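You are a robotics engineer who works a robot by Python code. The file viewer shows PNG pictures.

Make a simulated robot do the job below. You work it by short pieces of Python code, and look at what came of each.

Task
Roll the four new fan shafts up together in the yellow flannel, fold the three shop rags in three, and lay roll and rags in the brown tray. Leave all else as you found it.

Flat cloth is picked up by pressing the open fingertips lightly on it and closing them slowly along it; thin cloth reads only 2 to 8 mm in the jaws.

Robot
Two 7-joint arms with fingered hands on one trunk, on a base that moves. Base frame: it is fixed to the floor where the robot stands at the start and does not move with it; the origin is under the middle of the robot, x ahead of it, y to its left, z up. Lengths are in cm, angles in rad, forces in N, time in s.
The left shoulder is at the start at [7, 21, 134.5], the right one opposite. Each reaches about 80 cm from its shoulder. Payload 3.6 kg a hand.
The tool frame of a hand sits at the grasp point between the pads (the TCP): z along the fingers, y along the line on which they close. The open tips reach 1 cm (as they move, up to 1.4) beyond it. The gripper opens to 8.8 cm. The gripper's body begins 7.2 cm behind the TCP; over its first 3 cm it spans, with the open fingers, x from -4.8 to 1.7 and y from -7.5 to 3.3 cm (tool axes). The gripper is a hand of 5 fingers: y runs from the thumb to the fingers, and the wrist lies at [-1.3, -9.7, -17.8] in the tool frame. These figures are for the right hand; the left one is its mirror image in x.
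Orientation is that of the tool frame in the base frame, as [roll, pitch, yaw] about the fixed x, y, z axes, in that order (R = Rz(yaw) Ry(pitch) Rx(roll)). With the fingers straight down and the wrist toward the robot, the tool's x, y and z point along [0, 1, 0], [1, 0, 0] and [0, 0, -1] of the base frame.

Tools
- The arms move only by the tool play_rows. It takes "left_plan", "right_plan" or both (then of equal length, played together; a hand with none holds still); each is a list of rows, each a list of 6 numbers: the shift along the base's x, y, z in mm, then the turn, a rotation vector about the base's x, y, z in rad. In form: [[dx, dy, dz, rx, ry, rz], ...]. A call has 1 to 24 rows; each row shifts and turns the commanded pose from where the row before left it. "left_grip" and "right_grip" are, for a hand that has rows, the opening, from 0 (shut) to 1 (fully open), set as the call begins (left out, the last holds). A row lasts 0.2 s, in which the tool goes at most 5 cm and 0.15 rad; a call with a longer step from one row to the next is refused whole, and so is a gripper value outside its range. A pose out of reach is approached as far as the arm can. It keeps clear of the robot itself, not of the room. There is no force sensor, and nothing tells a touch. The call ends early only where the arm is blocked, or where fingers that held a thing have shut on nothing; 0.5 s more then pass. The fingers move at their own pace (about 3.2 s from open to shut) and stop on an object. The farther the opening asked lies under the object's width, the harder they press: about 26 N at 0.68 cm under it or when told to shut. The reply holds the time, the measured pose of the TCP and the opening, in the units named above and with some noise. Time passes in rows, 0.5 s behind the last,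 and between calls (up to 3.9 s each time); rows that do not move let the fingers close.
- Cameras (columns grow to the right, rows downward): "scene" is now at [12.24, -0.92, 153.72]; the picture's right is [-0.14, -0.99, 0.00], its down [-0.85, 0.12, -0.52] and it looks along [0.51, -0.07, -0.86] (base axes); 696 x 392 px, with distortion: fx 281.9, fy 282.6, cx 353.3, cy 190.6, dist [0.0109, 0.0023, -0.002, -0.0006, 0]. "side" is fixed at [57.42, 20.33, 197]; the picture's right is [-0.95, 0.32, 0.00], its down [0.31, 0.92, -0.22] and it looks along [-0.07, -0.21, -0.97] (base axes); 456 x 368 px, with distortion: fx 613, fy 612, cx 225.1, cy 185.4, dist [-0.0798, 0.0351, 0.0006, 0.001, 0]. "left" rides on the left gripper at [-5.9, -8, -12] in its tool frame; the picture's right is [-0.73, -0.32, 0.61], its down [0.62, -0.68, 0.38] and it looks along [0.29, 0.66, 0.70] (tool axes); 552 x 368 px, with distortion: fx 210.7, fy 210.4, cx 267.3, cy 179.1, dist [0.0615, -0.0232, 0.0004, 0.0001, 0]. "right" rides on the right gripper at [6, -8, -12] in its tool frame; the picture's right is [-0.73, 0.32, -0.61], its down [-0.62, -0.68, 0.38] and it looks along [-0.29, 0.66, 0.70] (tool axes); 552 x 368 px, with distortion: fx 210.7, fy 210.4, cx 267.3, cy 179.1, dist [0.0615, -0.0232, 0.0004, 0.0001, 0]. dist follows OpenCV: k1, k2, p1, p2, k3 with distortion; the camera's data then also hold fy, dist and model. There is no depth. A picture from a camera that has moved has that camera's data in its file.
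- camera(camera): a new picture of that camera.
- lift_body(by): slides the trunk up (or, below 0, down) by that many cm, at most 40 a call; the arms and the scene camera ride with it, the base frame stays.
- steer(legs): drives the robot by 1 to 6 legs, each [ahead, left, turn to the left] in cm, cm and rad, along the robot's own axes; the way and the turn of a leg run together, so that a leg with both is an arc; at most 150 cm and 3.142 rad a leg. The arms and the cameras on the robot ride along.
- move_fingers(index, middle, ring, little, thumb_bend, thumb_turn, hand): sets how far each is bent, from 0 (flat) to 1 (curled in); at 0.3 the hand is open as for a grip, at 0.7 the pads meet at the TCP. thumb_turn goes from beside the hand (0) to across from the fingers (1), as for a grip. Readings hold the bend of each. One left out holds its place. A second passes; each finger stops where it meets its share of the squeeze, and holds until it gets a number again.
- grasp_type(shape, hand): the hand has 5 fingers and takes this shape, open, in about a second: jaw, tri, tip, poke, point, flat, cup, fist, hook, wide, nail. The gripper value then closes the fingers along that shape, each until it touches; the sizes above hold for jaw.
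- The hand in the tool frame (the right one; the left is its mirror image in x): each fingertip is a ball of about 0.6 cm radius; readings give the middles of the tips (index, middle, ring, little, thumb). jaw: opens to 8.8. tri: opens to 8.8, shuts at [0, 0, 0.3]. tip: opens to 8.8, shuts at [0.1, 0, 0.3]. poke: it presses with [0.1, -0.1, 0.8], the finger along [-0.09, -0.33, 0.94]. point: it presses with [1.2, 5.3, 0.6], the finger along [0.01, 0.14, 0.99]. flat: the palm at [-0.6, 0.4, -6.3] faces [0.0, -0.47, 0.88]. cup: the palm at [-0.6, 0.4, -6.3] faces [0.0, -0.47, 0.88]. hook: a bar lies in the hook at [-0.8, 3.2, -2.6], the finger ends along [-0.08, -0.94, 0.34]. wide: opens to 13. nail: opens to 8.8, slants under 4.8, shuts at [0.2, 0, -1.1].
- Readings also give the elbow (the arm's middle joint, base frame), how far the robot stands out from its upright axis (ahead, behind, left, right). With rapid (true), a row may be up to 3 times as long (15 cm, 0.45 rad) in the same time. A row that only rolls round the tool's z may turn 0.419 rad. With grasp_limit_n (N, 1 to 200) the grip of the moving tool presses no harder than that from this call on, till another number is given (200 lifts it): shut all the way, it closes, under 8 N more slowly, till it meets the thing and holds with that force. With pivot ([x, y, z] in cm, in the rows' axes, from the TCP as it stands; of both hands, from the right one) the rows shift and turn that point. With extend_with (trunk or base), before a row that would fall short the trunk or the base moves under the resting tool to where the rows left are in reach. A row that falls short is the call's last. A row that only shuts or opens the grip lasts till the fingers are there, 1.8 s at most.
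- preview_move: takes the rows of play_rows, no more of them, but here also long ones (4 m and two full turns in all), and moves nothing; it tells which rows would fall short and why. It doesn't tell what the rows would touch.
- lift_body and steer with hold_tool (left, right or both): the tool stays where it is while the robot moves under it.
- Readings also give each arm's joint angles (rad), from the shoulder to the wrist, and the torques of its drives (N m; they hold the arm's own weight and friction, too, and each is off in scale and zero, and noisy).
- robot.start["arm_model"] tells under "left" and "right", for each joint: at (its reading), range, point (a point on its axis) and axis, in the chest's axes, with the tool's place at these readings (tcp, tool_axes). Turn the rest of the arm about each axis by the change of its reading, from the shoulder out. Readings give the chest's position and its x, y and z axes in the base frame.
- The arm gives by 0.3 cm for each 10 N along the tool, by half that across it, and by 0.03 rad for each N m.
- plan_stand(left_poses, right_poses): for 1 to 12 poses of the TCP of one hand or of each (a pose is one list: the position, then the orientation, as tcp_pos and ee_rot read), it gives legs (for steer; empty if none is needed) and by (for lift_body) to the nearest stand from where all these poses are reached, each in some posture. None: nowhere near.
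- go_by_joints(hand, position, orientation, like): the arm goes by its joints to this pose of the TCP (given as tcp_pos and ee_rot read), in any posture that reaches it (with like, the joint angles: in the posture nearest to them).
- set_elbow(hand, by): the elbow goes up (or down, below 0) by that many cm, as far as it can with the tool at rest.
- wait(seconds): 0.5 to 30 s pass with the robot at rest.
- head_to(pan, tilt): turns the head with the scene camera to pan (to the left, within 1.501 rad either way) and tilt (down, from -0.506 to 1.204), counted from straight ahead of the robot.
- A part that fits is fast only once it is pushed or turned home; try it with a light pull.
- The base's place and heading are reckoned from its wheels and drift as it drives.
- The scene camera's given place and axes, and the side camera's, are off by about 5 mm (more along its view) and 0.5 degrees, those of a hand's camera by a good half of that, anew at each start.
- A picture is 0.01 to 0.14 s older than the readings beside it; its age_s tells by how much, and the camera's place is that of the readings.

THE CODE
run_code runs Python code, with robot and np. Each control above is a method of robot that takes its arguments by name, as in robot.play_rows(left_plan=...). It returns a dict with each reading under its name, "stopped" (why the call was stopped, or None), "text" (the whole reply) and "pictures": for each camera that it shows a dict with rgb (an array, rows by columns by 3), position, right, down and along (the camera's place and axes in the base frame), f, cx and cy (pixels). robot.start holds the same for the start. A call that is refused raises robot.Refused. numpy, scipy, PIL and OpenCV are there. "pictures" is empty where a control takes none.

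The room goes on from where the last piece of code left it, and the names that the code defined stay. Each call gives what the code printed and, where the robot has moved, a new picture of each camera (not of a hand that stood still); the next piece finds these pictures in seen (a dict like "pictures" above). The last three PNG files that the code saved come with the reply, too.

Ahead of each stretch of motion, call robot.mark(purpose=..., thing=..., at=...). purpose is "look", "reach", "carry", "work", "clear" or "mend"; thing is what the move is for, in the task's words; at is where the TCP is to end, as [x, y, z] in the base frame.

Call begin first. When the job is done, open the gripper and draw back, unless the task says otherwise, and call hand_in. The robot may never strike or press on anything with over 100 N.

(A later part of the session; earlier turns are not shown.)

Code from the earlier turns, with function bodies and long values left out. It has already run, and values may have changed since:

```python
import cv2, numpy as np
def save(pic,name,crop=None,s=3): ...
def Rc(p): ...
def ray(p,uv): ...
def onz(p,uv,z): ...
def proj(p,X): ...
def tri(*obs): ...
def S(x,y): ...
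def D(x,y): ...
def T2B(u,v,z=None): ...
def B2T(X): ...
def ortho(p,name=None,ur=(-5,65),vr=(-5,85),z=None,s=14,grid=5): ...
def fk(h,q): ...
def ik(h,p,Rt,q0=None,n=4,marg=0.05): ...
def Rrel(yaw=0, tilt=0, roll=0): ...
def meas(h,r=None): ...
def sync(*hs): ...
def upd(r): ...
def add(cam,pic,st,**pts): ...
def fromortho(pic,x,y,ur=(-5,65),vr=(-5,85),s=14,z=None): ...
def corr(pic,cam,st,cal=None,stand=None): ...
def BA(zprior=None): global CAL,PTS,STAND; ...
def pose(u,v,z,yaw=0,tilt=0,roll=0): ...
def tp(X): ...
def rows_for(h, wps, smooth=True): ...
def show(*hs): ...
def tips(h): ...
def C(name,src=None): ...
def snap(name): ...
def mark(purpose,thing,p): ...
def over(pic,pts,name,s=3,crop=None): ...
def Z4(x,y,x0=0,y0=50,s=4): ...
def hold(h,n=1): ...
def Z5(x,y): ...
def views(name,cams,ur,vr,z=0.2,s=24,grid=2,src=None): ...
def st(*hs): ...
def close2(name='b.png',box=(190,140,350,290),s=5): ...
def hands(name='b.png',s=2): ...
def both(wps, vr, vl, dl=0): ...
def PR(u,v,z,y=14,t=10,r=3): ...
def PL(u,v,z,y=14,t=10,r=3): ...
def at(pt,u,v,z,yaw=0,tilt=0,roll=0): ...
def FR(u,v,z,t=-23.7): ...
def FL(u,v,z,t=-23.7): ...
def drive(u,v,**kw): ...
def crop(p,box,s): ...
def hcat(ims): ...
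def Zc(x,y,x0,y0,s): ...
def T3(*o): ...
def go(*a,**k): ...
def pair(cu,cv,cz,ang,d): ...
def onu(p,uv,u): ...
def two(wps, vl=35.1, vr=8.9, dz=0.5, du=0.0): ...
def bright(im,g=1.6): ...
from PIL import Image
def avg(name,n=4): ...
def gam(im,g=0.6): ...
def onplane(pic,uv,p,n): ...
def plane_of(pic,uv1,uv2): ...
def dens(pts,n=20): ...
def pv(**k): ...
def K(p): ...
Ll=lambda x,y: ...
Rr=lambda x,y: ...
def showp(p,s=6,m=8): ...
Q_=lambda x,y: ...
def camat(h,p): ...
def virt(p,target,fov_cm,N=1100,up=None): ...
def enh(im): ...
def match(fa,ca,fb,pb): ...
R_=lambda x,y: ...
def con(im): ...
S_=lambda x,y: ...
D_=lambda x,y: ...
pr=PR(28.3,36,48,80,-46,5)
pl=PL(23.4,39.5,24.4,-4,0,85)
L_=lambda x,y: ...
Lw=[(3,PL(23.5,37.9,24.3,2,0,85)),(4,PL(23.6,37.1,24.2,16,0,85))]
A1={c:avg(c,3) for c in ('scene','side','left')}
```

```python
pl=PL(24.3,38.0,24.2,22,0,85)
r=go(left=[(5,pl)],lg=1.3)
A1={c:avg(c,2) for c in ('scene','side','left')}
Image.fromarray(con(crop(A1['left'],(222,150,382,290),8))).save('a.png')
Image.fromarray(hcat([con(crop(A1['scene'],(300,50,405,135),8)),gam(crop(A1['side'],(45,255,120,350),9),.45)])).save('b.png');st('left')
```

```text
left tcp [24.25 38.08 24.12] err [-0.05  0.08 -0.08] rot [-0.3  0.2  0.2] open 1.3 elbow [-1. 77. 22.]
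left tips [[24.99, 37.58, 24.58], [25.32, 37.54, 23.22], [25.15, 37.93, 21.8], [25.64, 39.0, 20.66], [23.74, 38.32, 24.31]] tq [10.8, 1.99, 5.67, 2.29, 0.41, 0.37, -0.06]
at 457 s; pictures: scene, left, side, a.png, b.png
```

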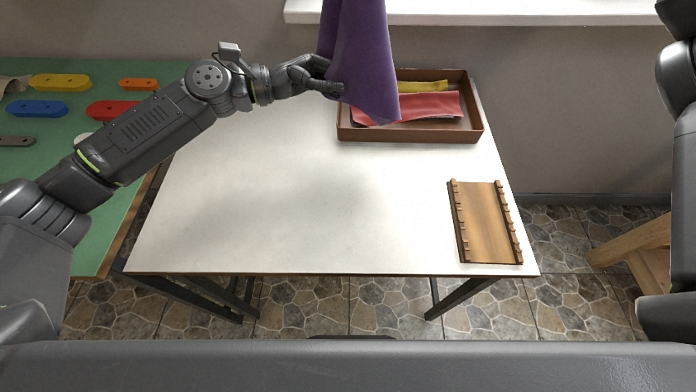

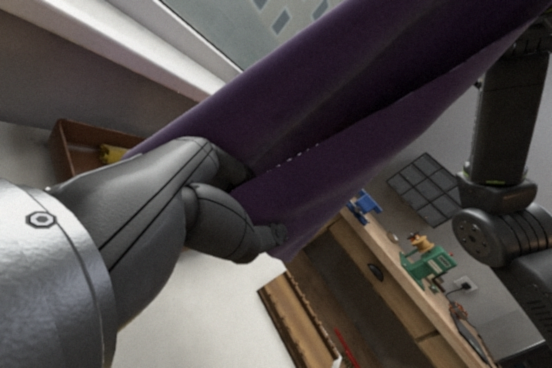

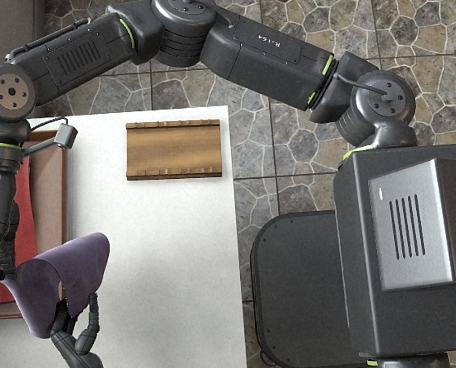

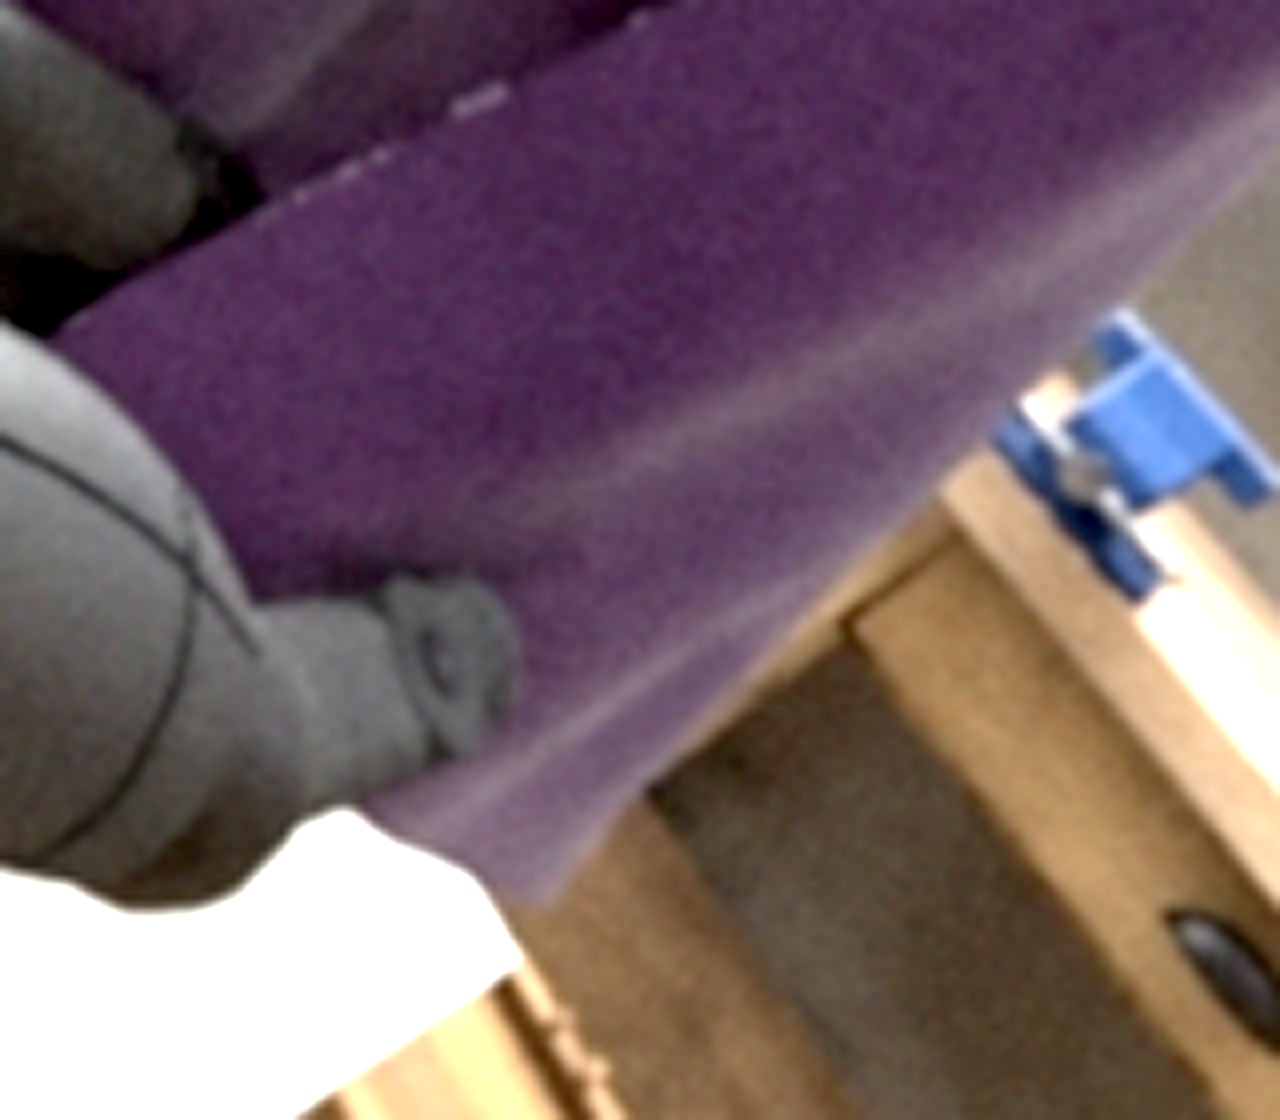

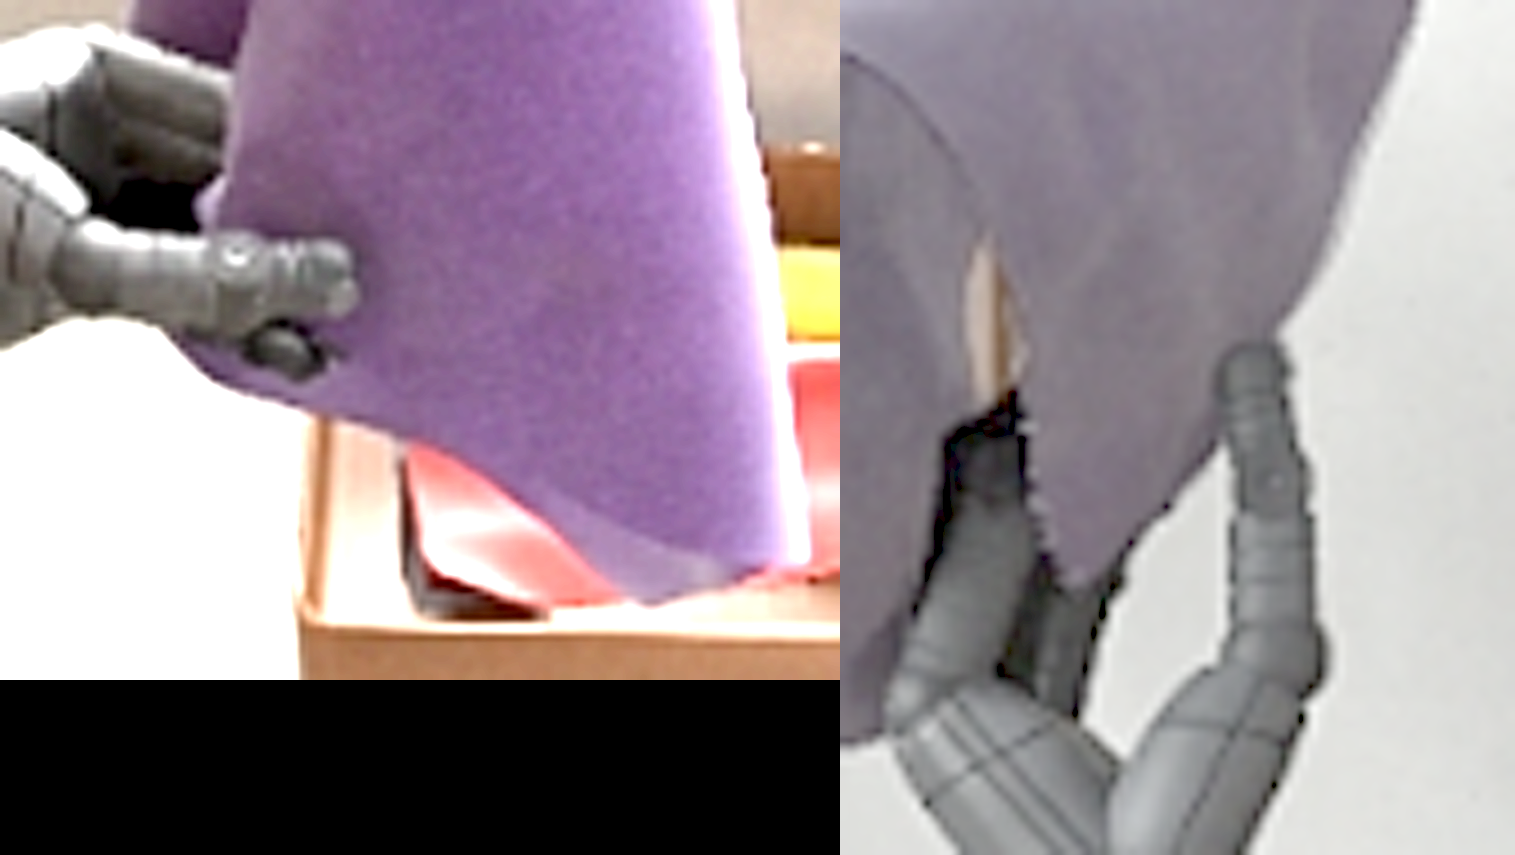

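```python
pl=PL(23.9,39.4,24.2,14,0,85)
mark('reach','purple shop rag',pl)
r=go(left=[(6,pl)],lg=2.2)
A1={c:avg(c,2) for c in ('scene','side','left')}
Image.fromarray(con(crop(A1['left'],(222,150,382,290),8))).save('a.png')
Image.fromarray(hcat([con(crop(A1['scene'],(300,50,405,135),8)),gam(crop(A1['side'],(45,255,120,350),9),.45)])).save('b.png');st('left')
```

```text
left tcp [23.87 39.5  24.08] err [-0.03  0.1  -0.12] rot [-0.3  0.3 -0.2] open 2.23 elbow [-3. 79. 23.]
left tips [[25.45, 38.69, 24.48], [25.46, 38.93, 23.22], [25.56, 39.33, 21.77], [25.98, 40.25, 20.62], [22.23, 39.68, 24.1]] tq [9.9, 2.48, 6.11, 1.73, 0.38, 0.31, -0.06]
at 460 s; pictures: scene, left, side, a.png, b.png
```

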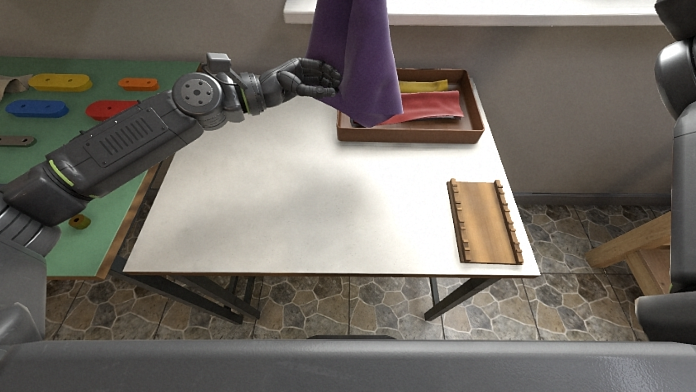

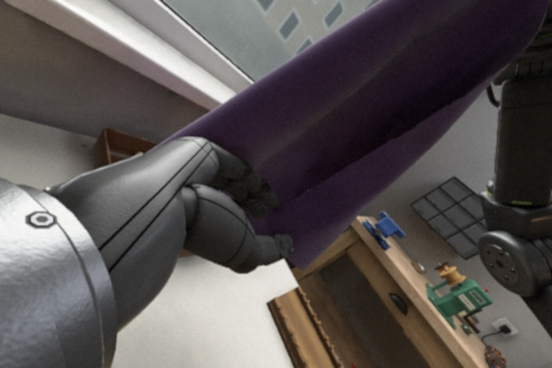

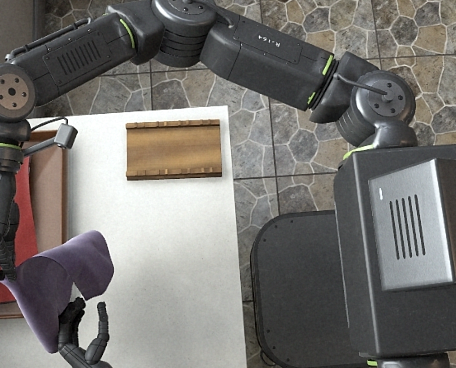

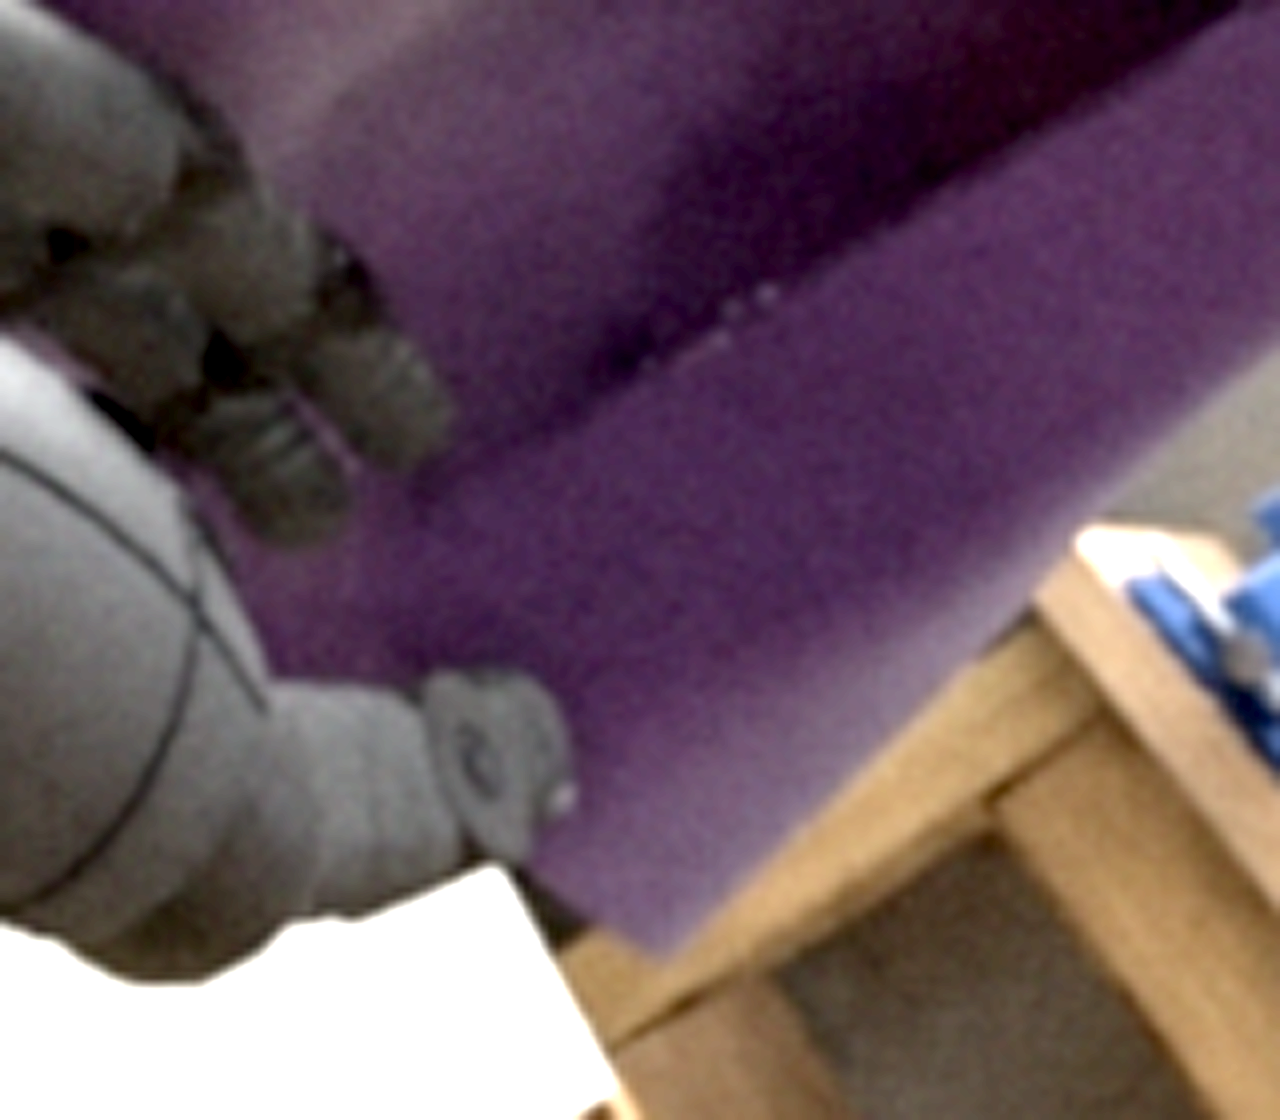

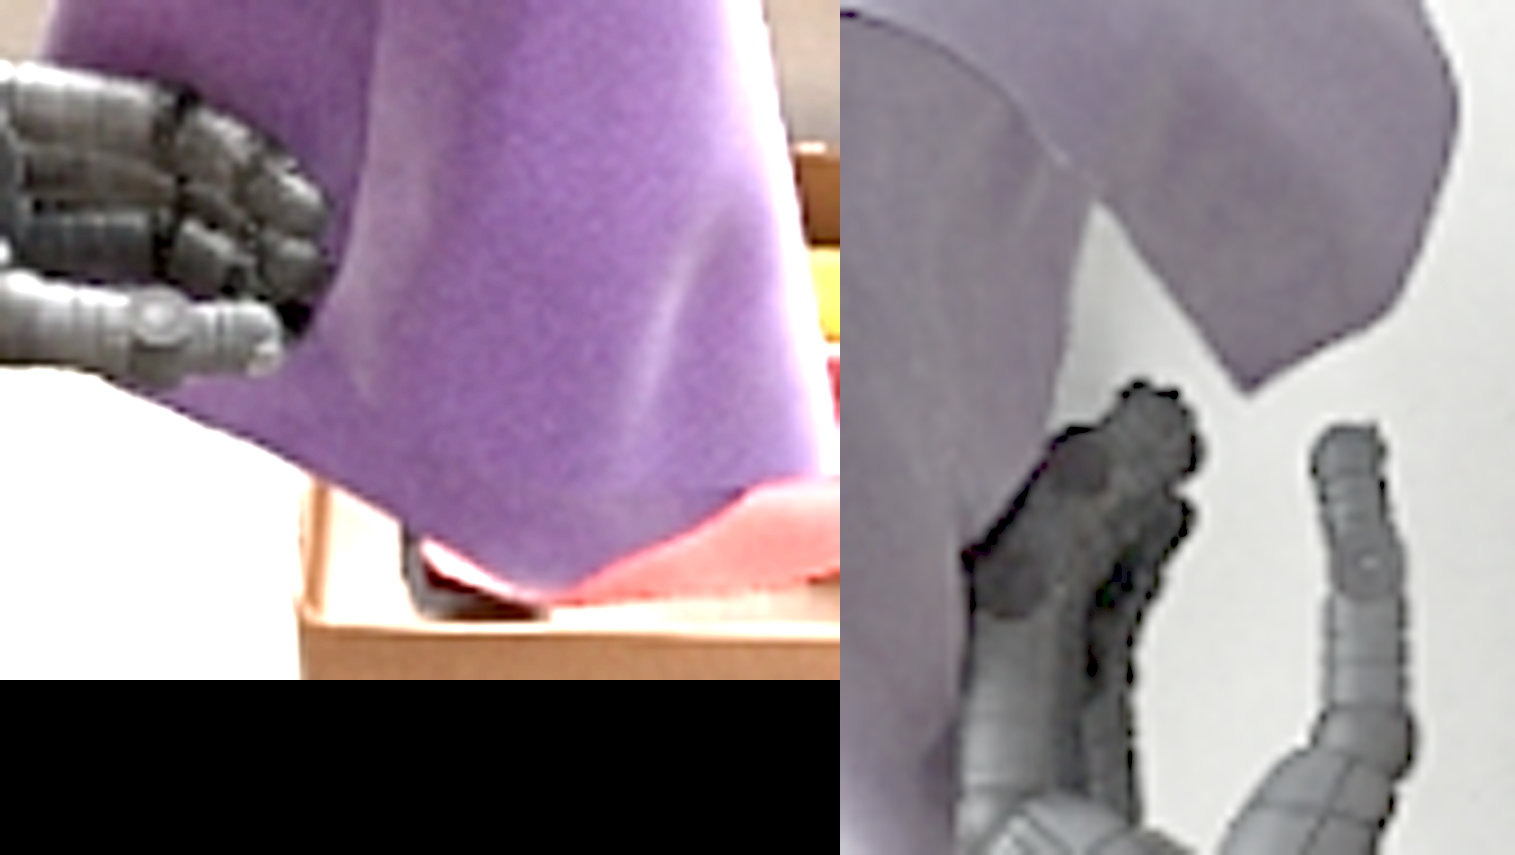

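```python
A1={c:avg(c,3) for c in ('scene','side','left')}
Image.fromarray(con(crop(A1['left'],(222,150,382,290),8))).save('a.png')
Image.fromarray(hcat([con(crop(A1['scene'],(300,50,405,135),8)),gam(crop(A1['side'],(45,255,120,350),9),.45)])).save('b.png')
```

```text
at 461 s; pictures: a.png, b.png
```

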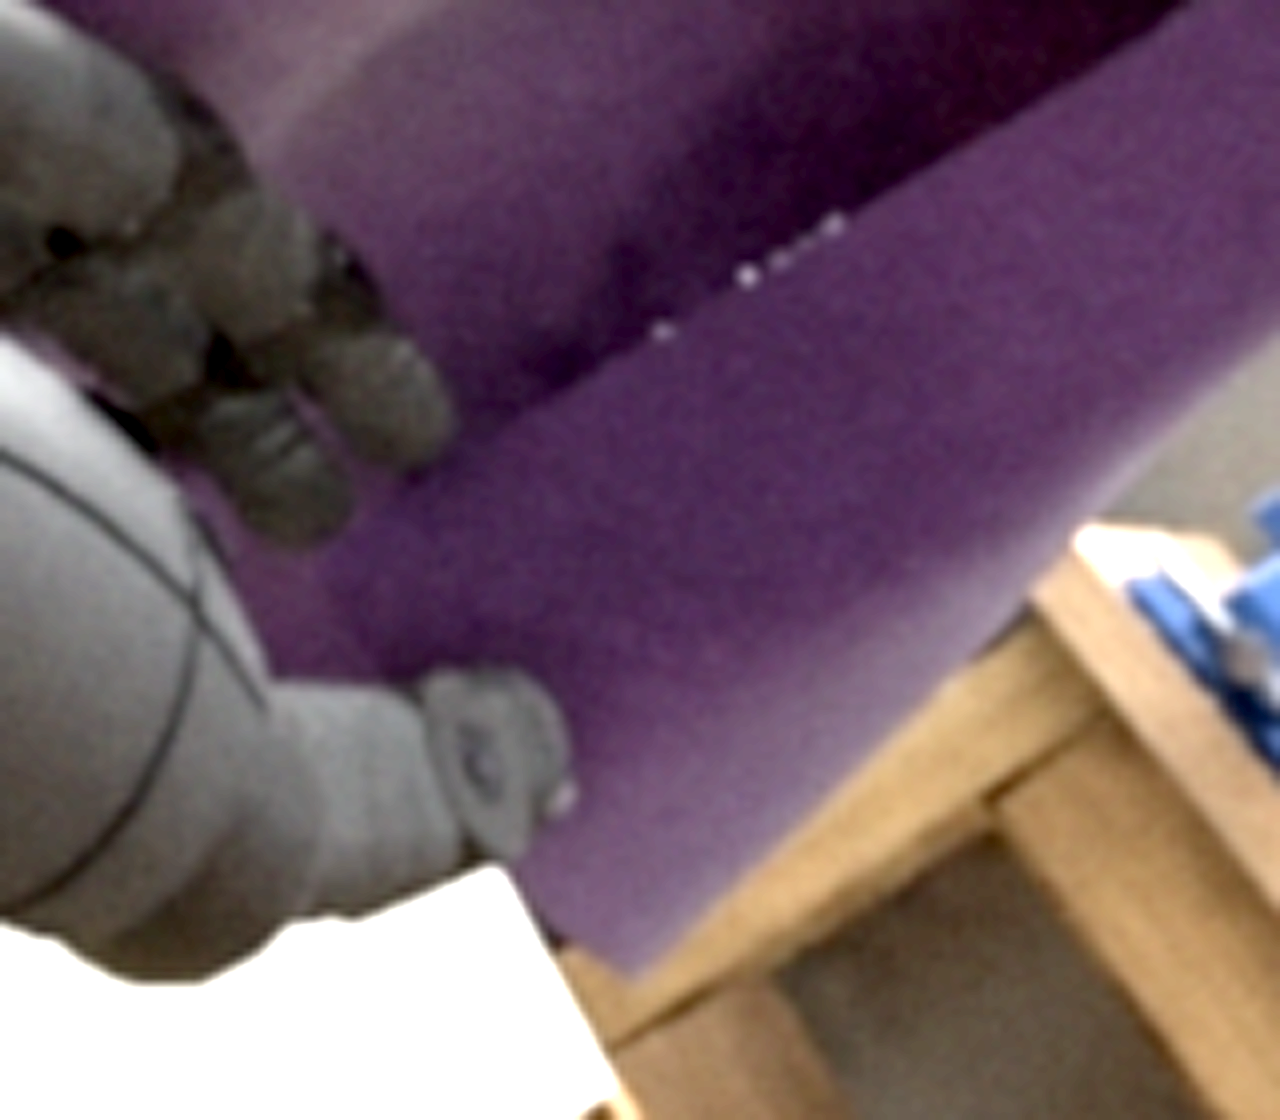

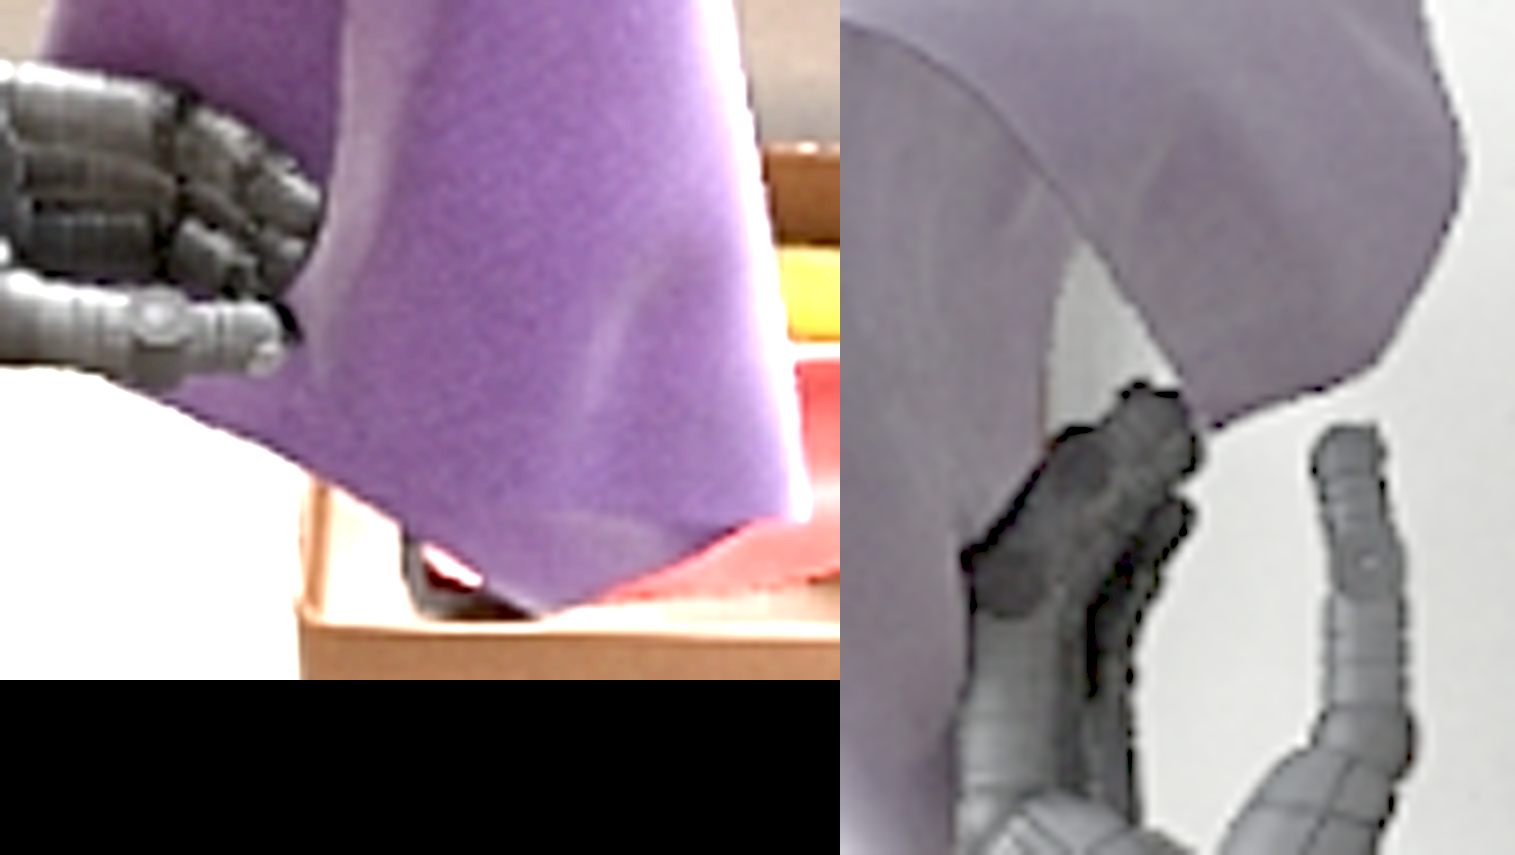

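```python
ims=[]
for i in range(10):
    p=snap('side');ims.append(gam(crop(p,(55,270,120,330),4),.45))
    snap('left');snap('left')
Image.fromarray(np.vstack([np.hstack(ims[:5]),np.hstack(ims[5:])])).save('a.png')
A1={c:avg(c,3) for c in ('scene','side','left')}
Image.fromarray(hcat([con(crop(A1['left'],(242,170,322,260),9)),gam(crop(A1['side'],(45,255,120,350),9),.45)])).save('b.png')
```

```text
at 461 s; pictures: a.png, b.png
```

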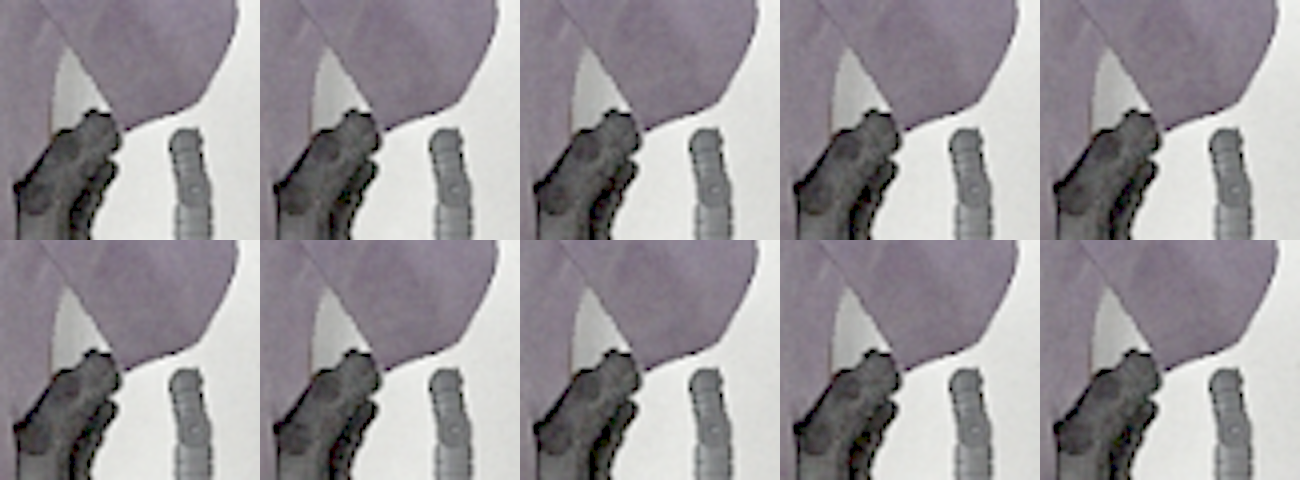

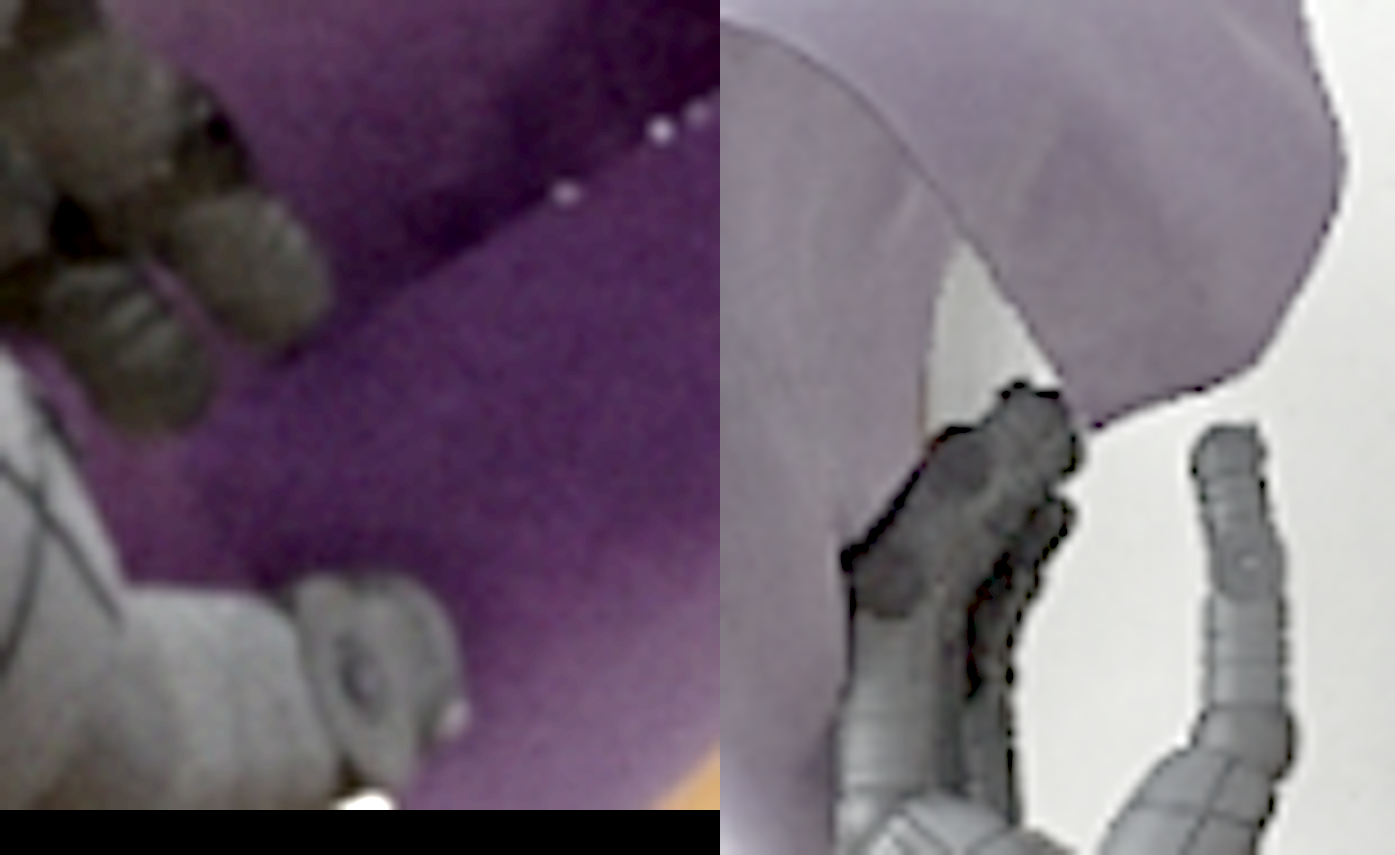

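```python
pl=PL(23.8,38.2,24.25,14,0,85)
r=go(left=[(2,PL(23.85,39.1,24.25,14,0,85)),(4,pl)],lg=3.0)
A1={c:avg(c,2) for c in ('scene','side','left')}
Image.fromarray(hcat([con(crop(A1['left'],(232,170,312,260),9)),gam(crop(A1['side'],(45,255,120,350),9),.45)])).save('b.png');st('left')
```

```text
left tcp [23.75 38.29 24.14] err [-0.05  0.09 -0.11] rot [-0.3  0.3 -0.2] open 3.06 elbow [-2. 78. 23.]
left tips [[25.68, 37.44, 24.64], [25.72, 37.54, 23.2], [25.77, 37.96, 21.84], [26.38, 39.01, 20.59], [21.59, 38.61, 24.15]] tq [10.6, 2.14, 5.85, 2.24, 0.17, 0.49, 0.02]
at 463 s; pictures: scene, left, side, b.png
```

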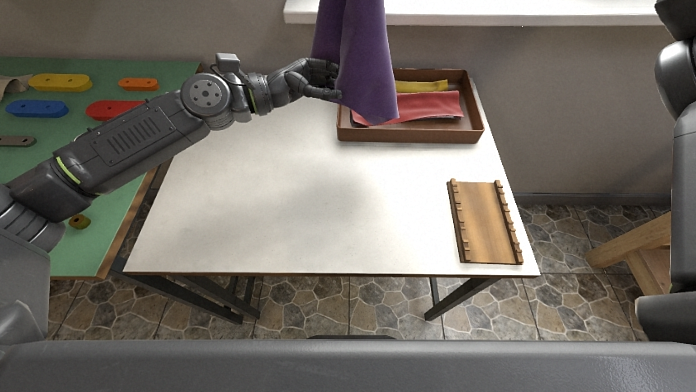

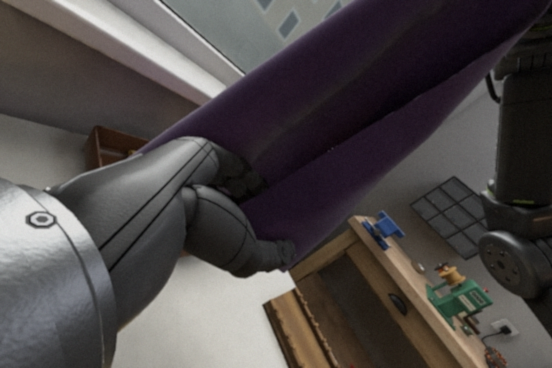

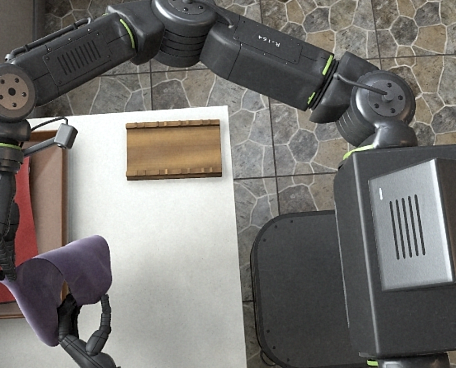

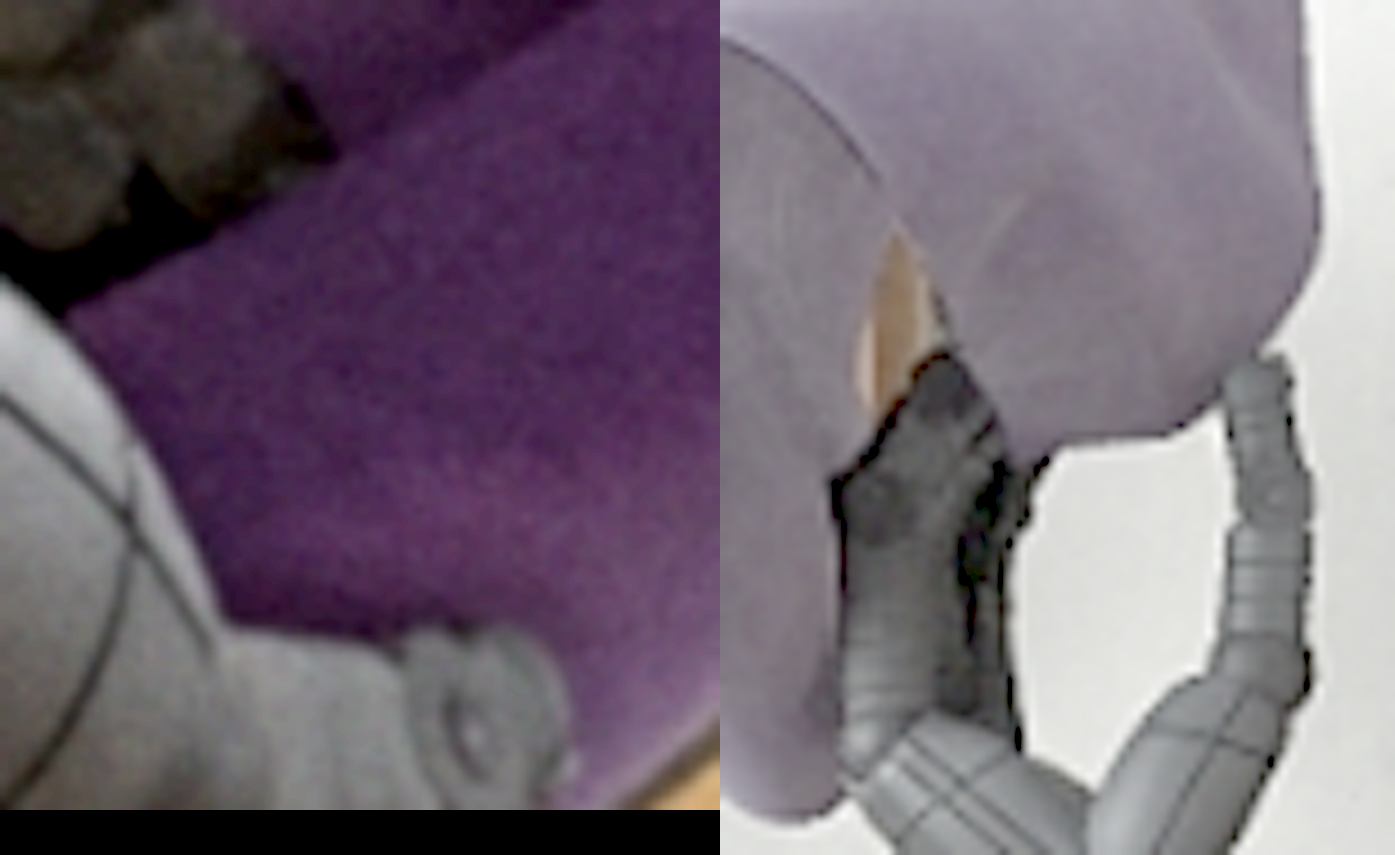

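```python
A1={c:avg(c,2) for c in ('scene','side','left')}
Image.fromarray(hcat([con(crop(A1['left'],(232,170,312,260),9)),gam(crop(A1['side'],(45,255,120,350),9),.45)])).save('b.png')
```

```text
at 463 s; pictures: b.png
```

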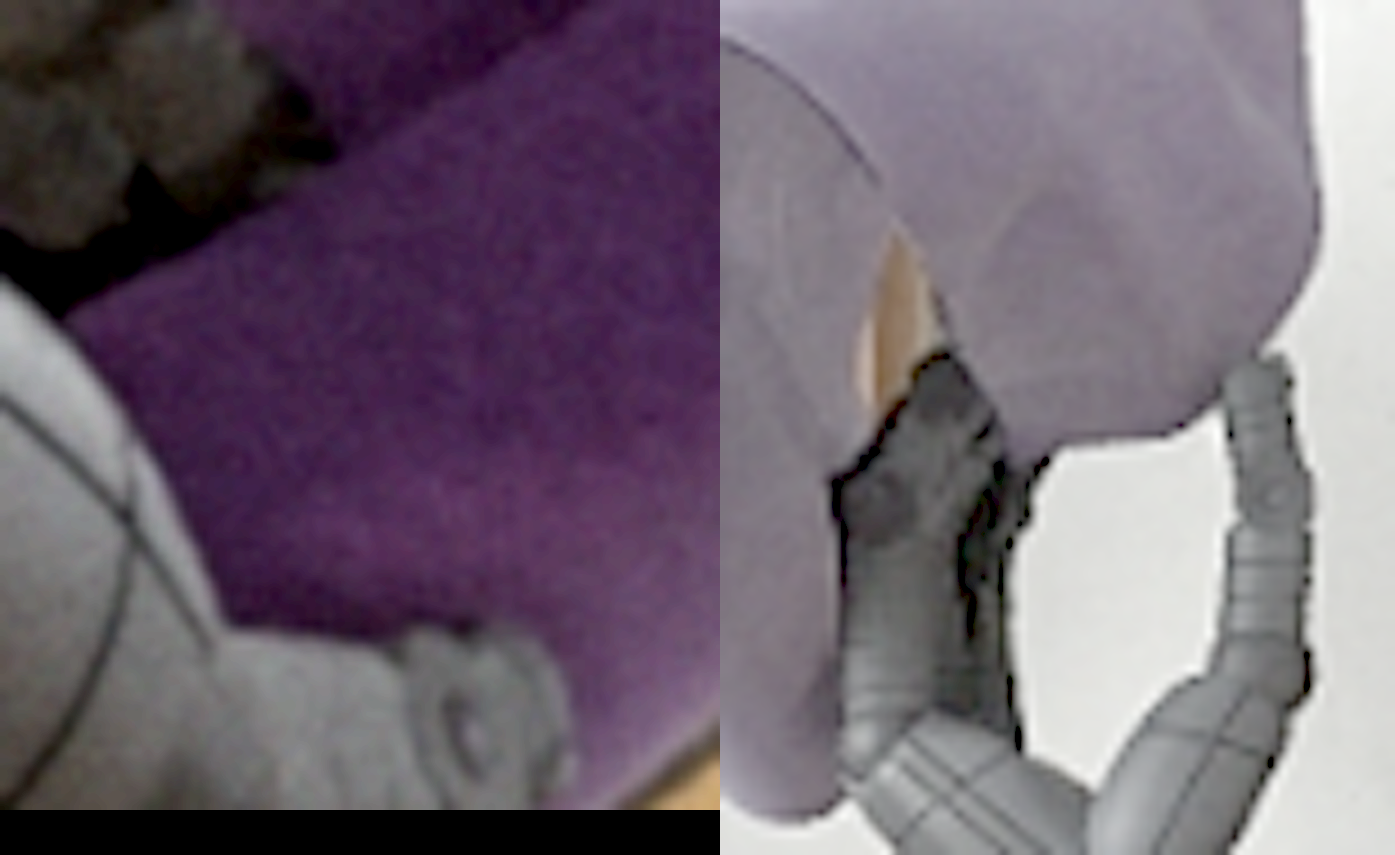

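```python
pr=PR(27.8,36,48,94,-46,5);pl=PL(23.9,38.7,24.25,18,0,85)
print(pv(right=[(5,pr)],left=[(5,pl)]));assert 'every row' in pv(right=[(5,pr)],left=[(5,pl)])[0]
r=go(right=[(5,pr)],left=[(5,pl)],lg=2.2)
```

```text
['every row is in reach']
left tcp [23.9  38.78 24.09] err [ 0.    0.08 -0.16] rot [-0.3  0.2  0. ] open 2.38 elbow [-2. 78. 22.]
right tcp [27.72 36.1  47.99] err [-0.08  0.1  -0.01] rot [ 0.1 -0.  -0.3] open 0.0 elbow [ 8.  6. 39.]
at 464 s; pictures: scene, right, left, side
```

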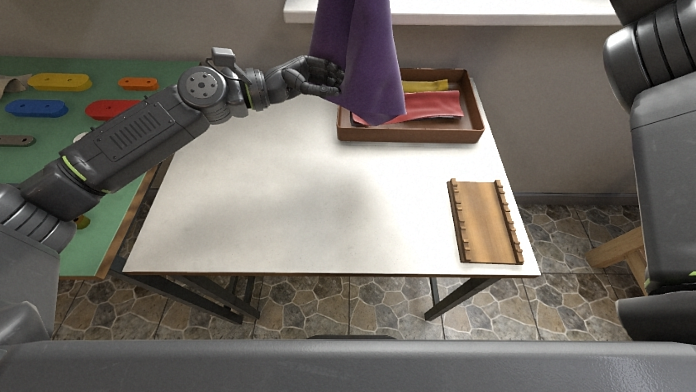

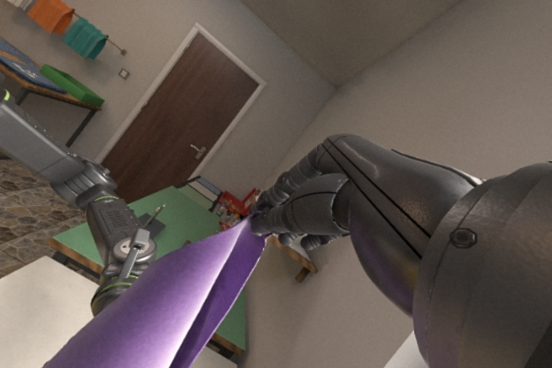

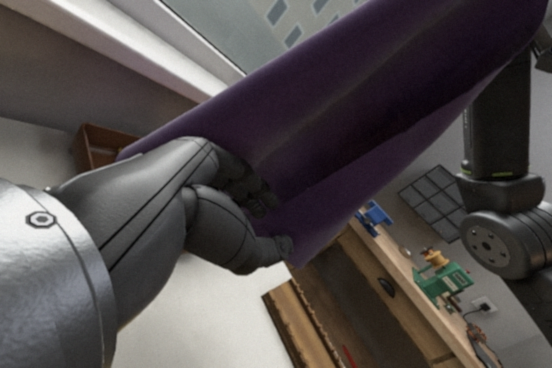

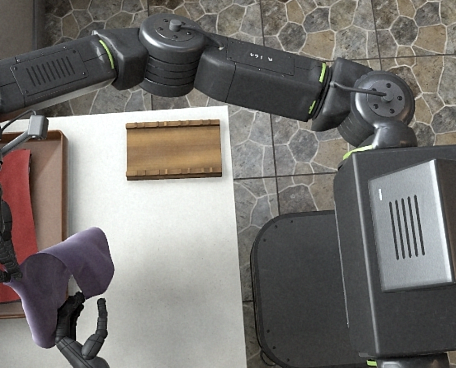

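```python
A1={c:avg(c,2) for c in ('scene','side','left')}
Image.fromarray(hcat([con(crop(A1['left'],(232,170,312,260),9)),gam(crop(A1['side'],(45,255,120,350),9),.45)])).save('b.png');st('left')
```

```text
left tips [[25.43, 37.9, 24.6], [25.39, 38.1, 23.21], [25.65, 38.4, 21.76], [26.09, 39.45, 20.62], [22.2, 39.09, 24.13]] tq [10.42, 1.63, 5.82, 2.01, 0.26, 0.35, -0.09]
at 466 s; pictures: b.png
```

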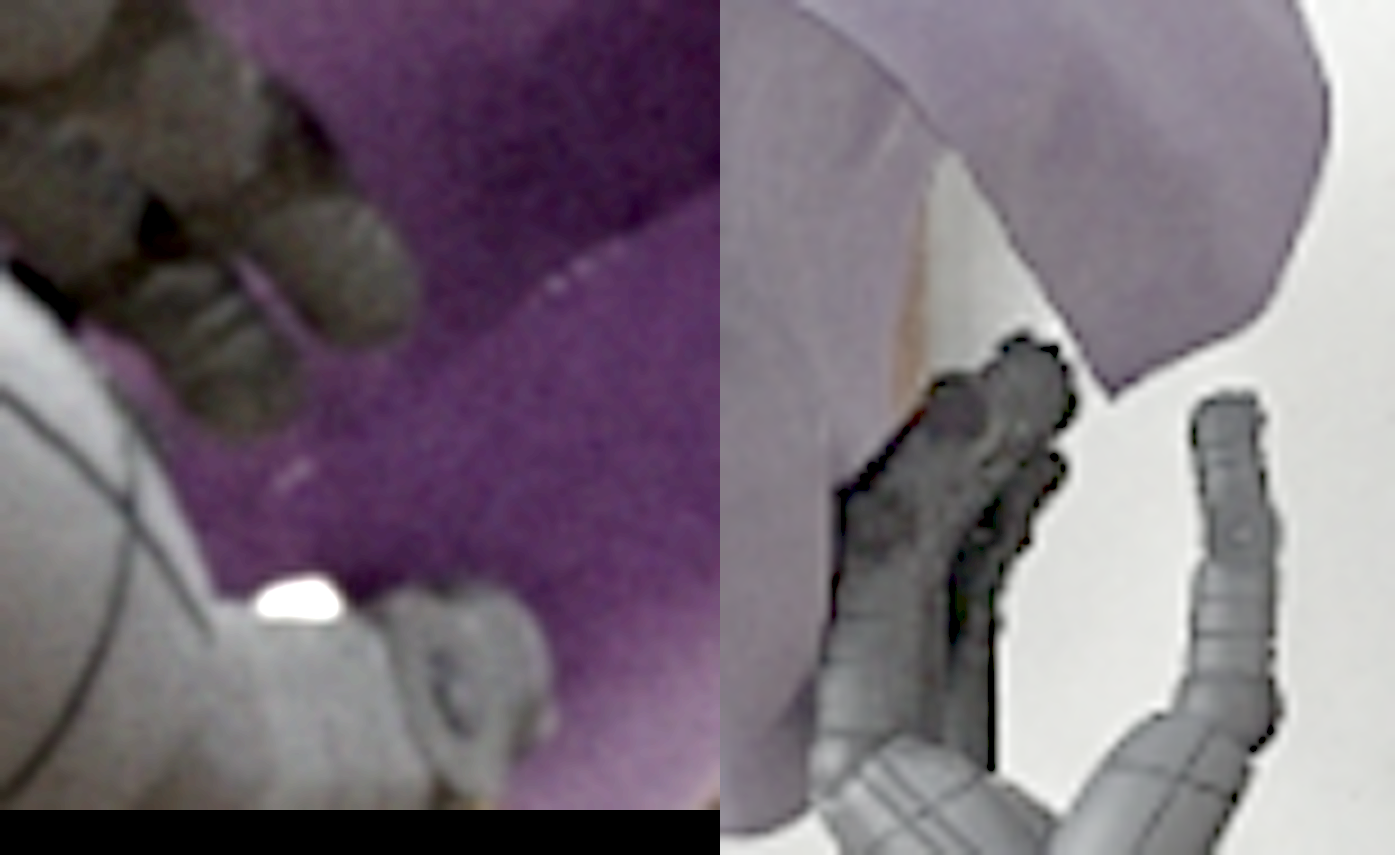

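```python
pl=PL(23.75,37.8,24.25,18,0,85)
r=go(left=[(3,pl)])
A1={c:avg(c,2) for c in ('scene','side','left')}
Image.fromarray(hcat([con(crop(A1['left'],(232,170,312,260),9)),gam(crop(A1['side'],(45,255,120,350),9),.45)])).save('b.png');st('left')
```

```text
left tcp [23.71 37.89 24.17] err [-0.04  0.09 -0.08] rot [-0.3  0.2  0. ] open 2.38 elbow [-2. 78. 22.]
left tips [[25.23, 37.01, 24.68], [25.2, 37.22, 23.29], [25.46, 37.51, 21.84], [25.9, 38.56, 20.7], [22.01, 38.2, 24.21]] tq [10.69, 2.76, 6.26, 2.19, 0.21, 0.45, 0.0]
at 470 s; pictures: scene, left, side, b.png
```

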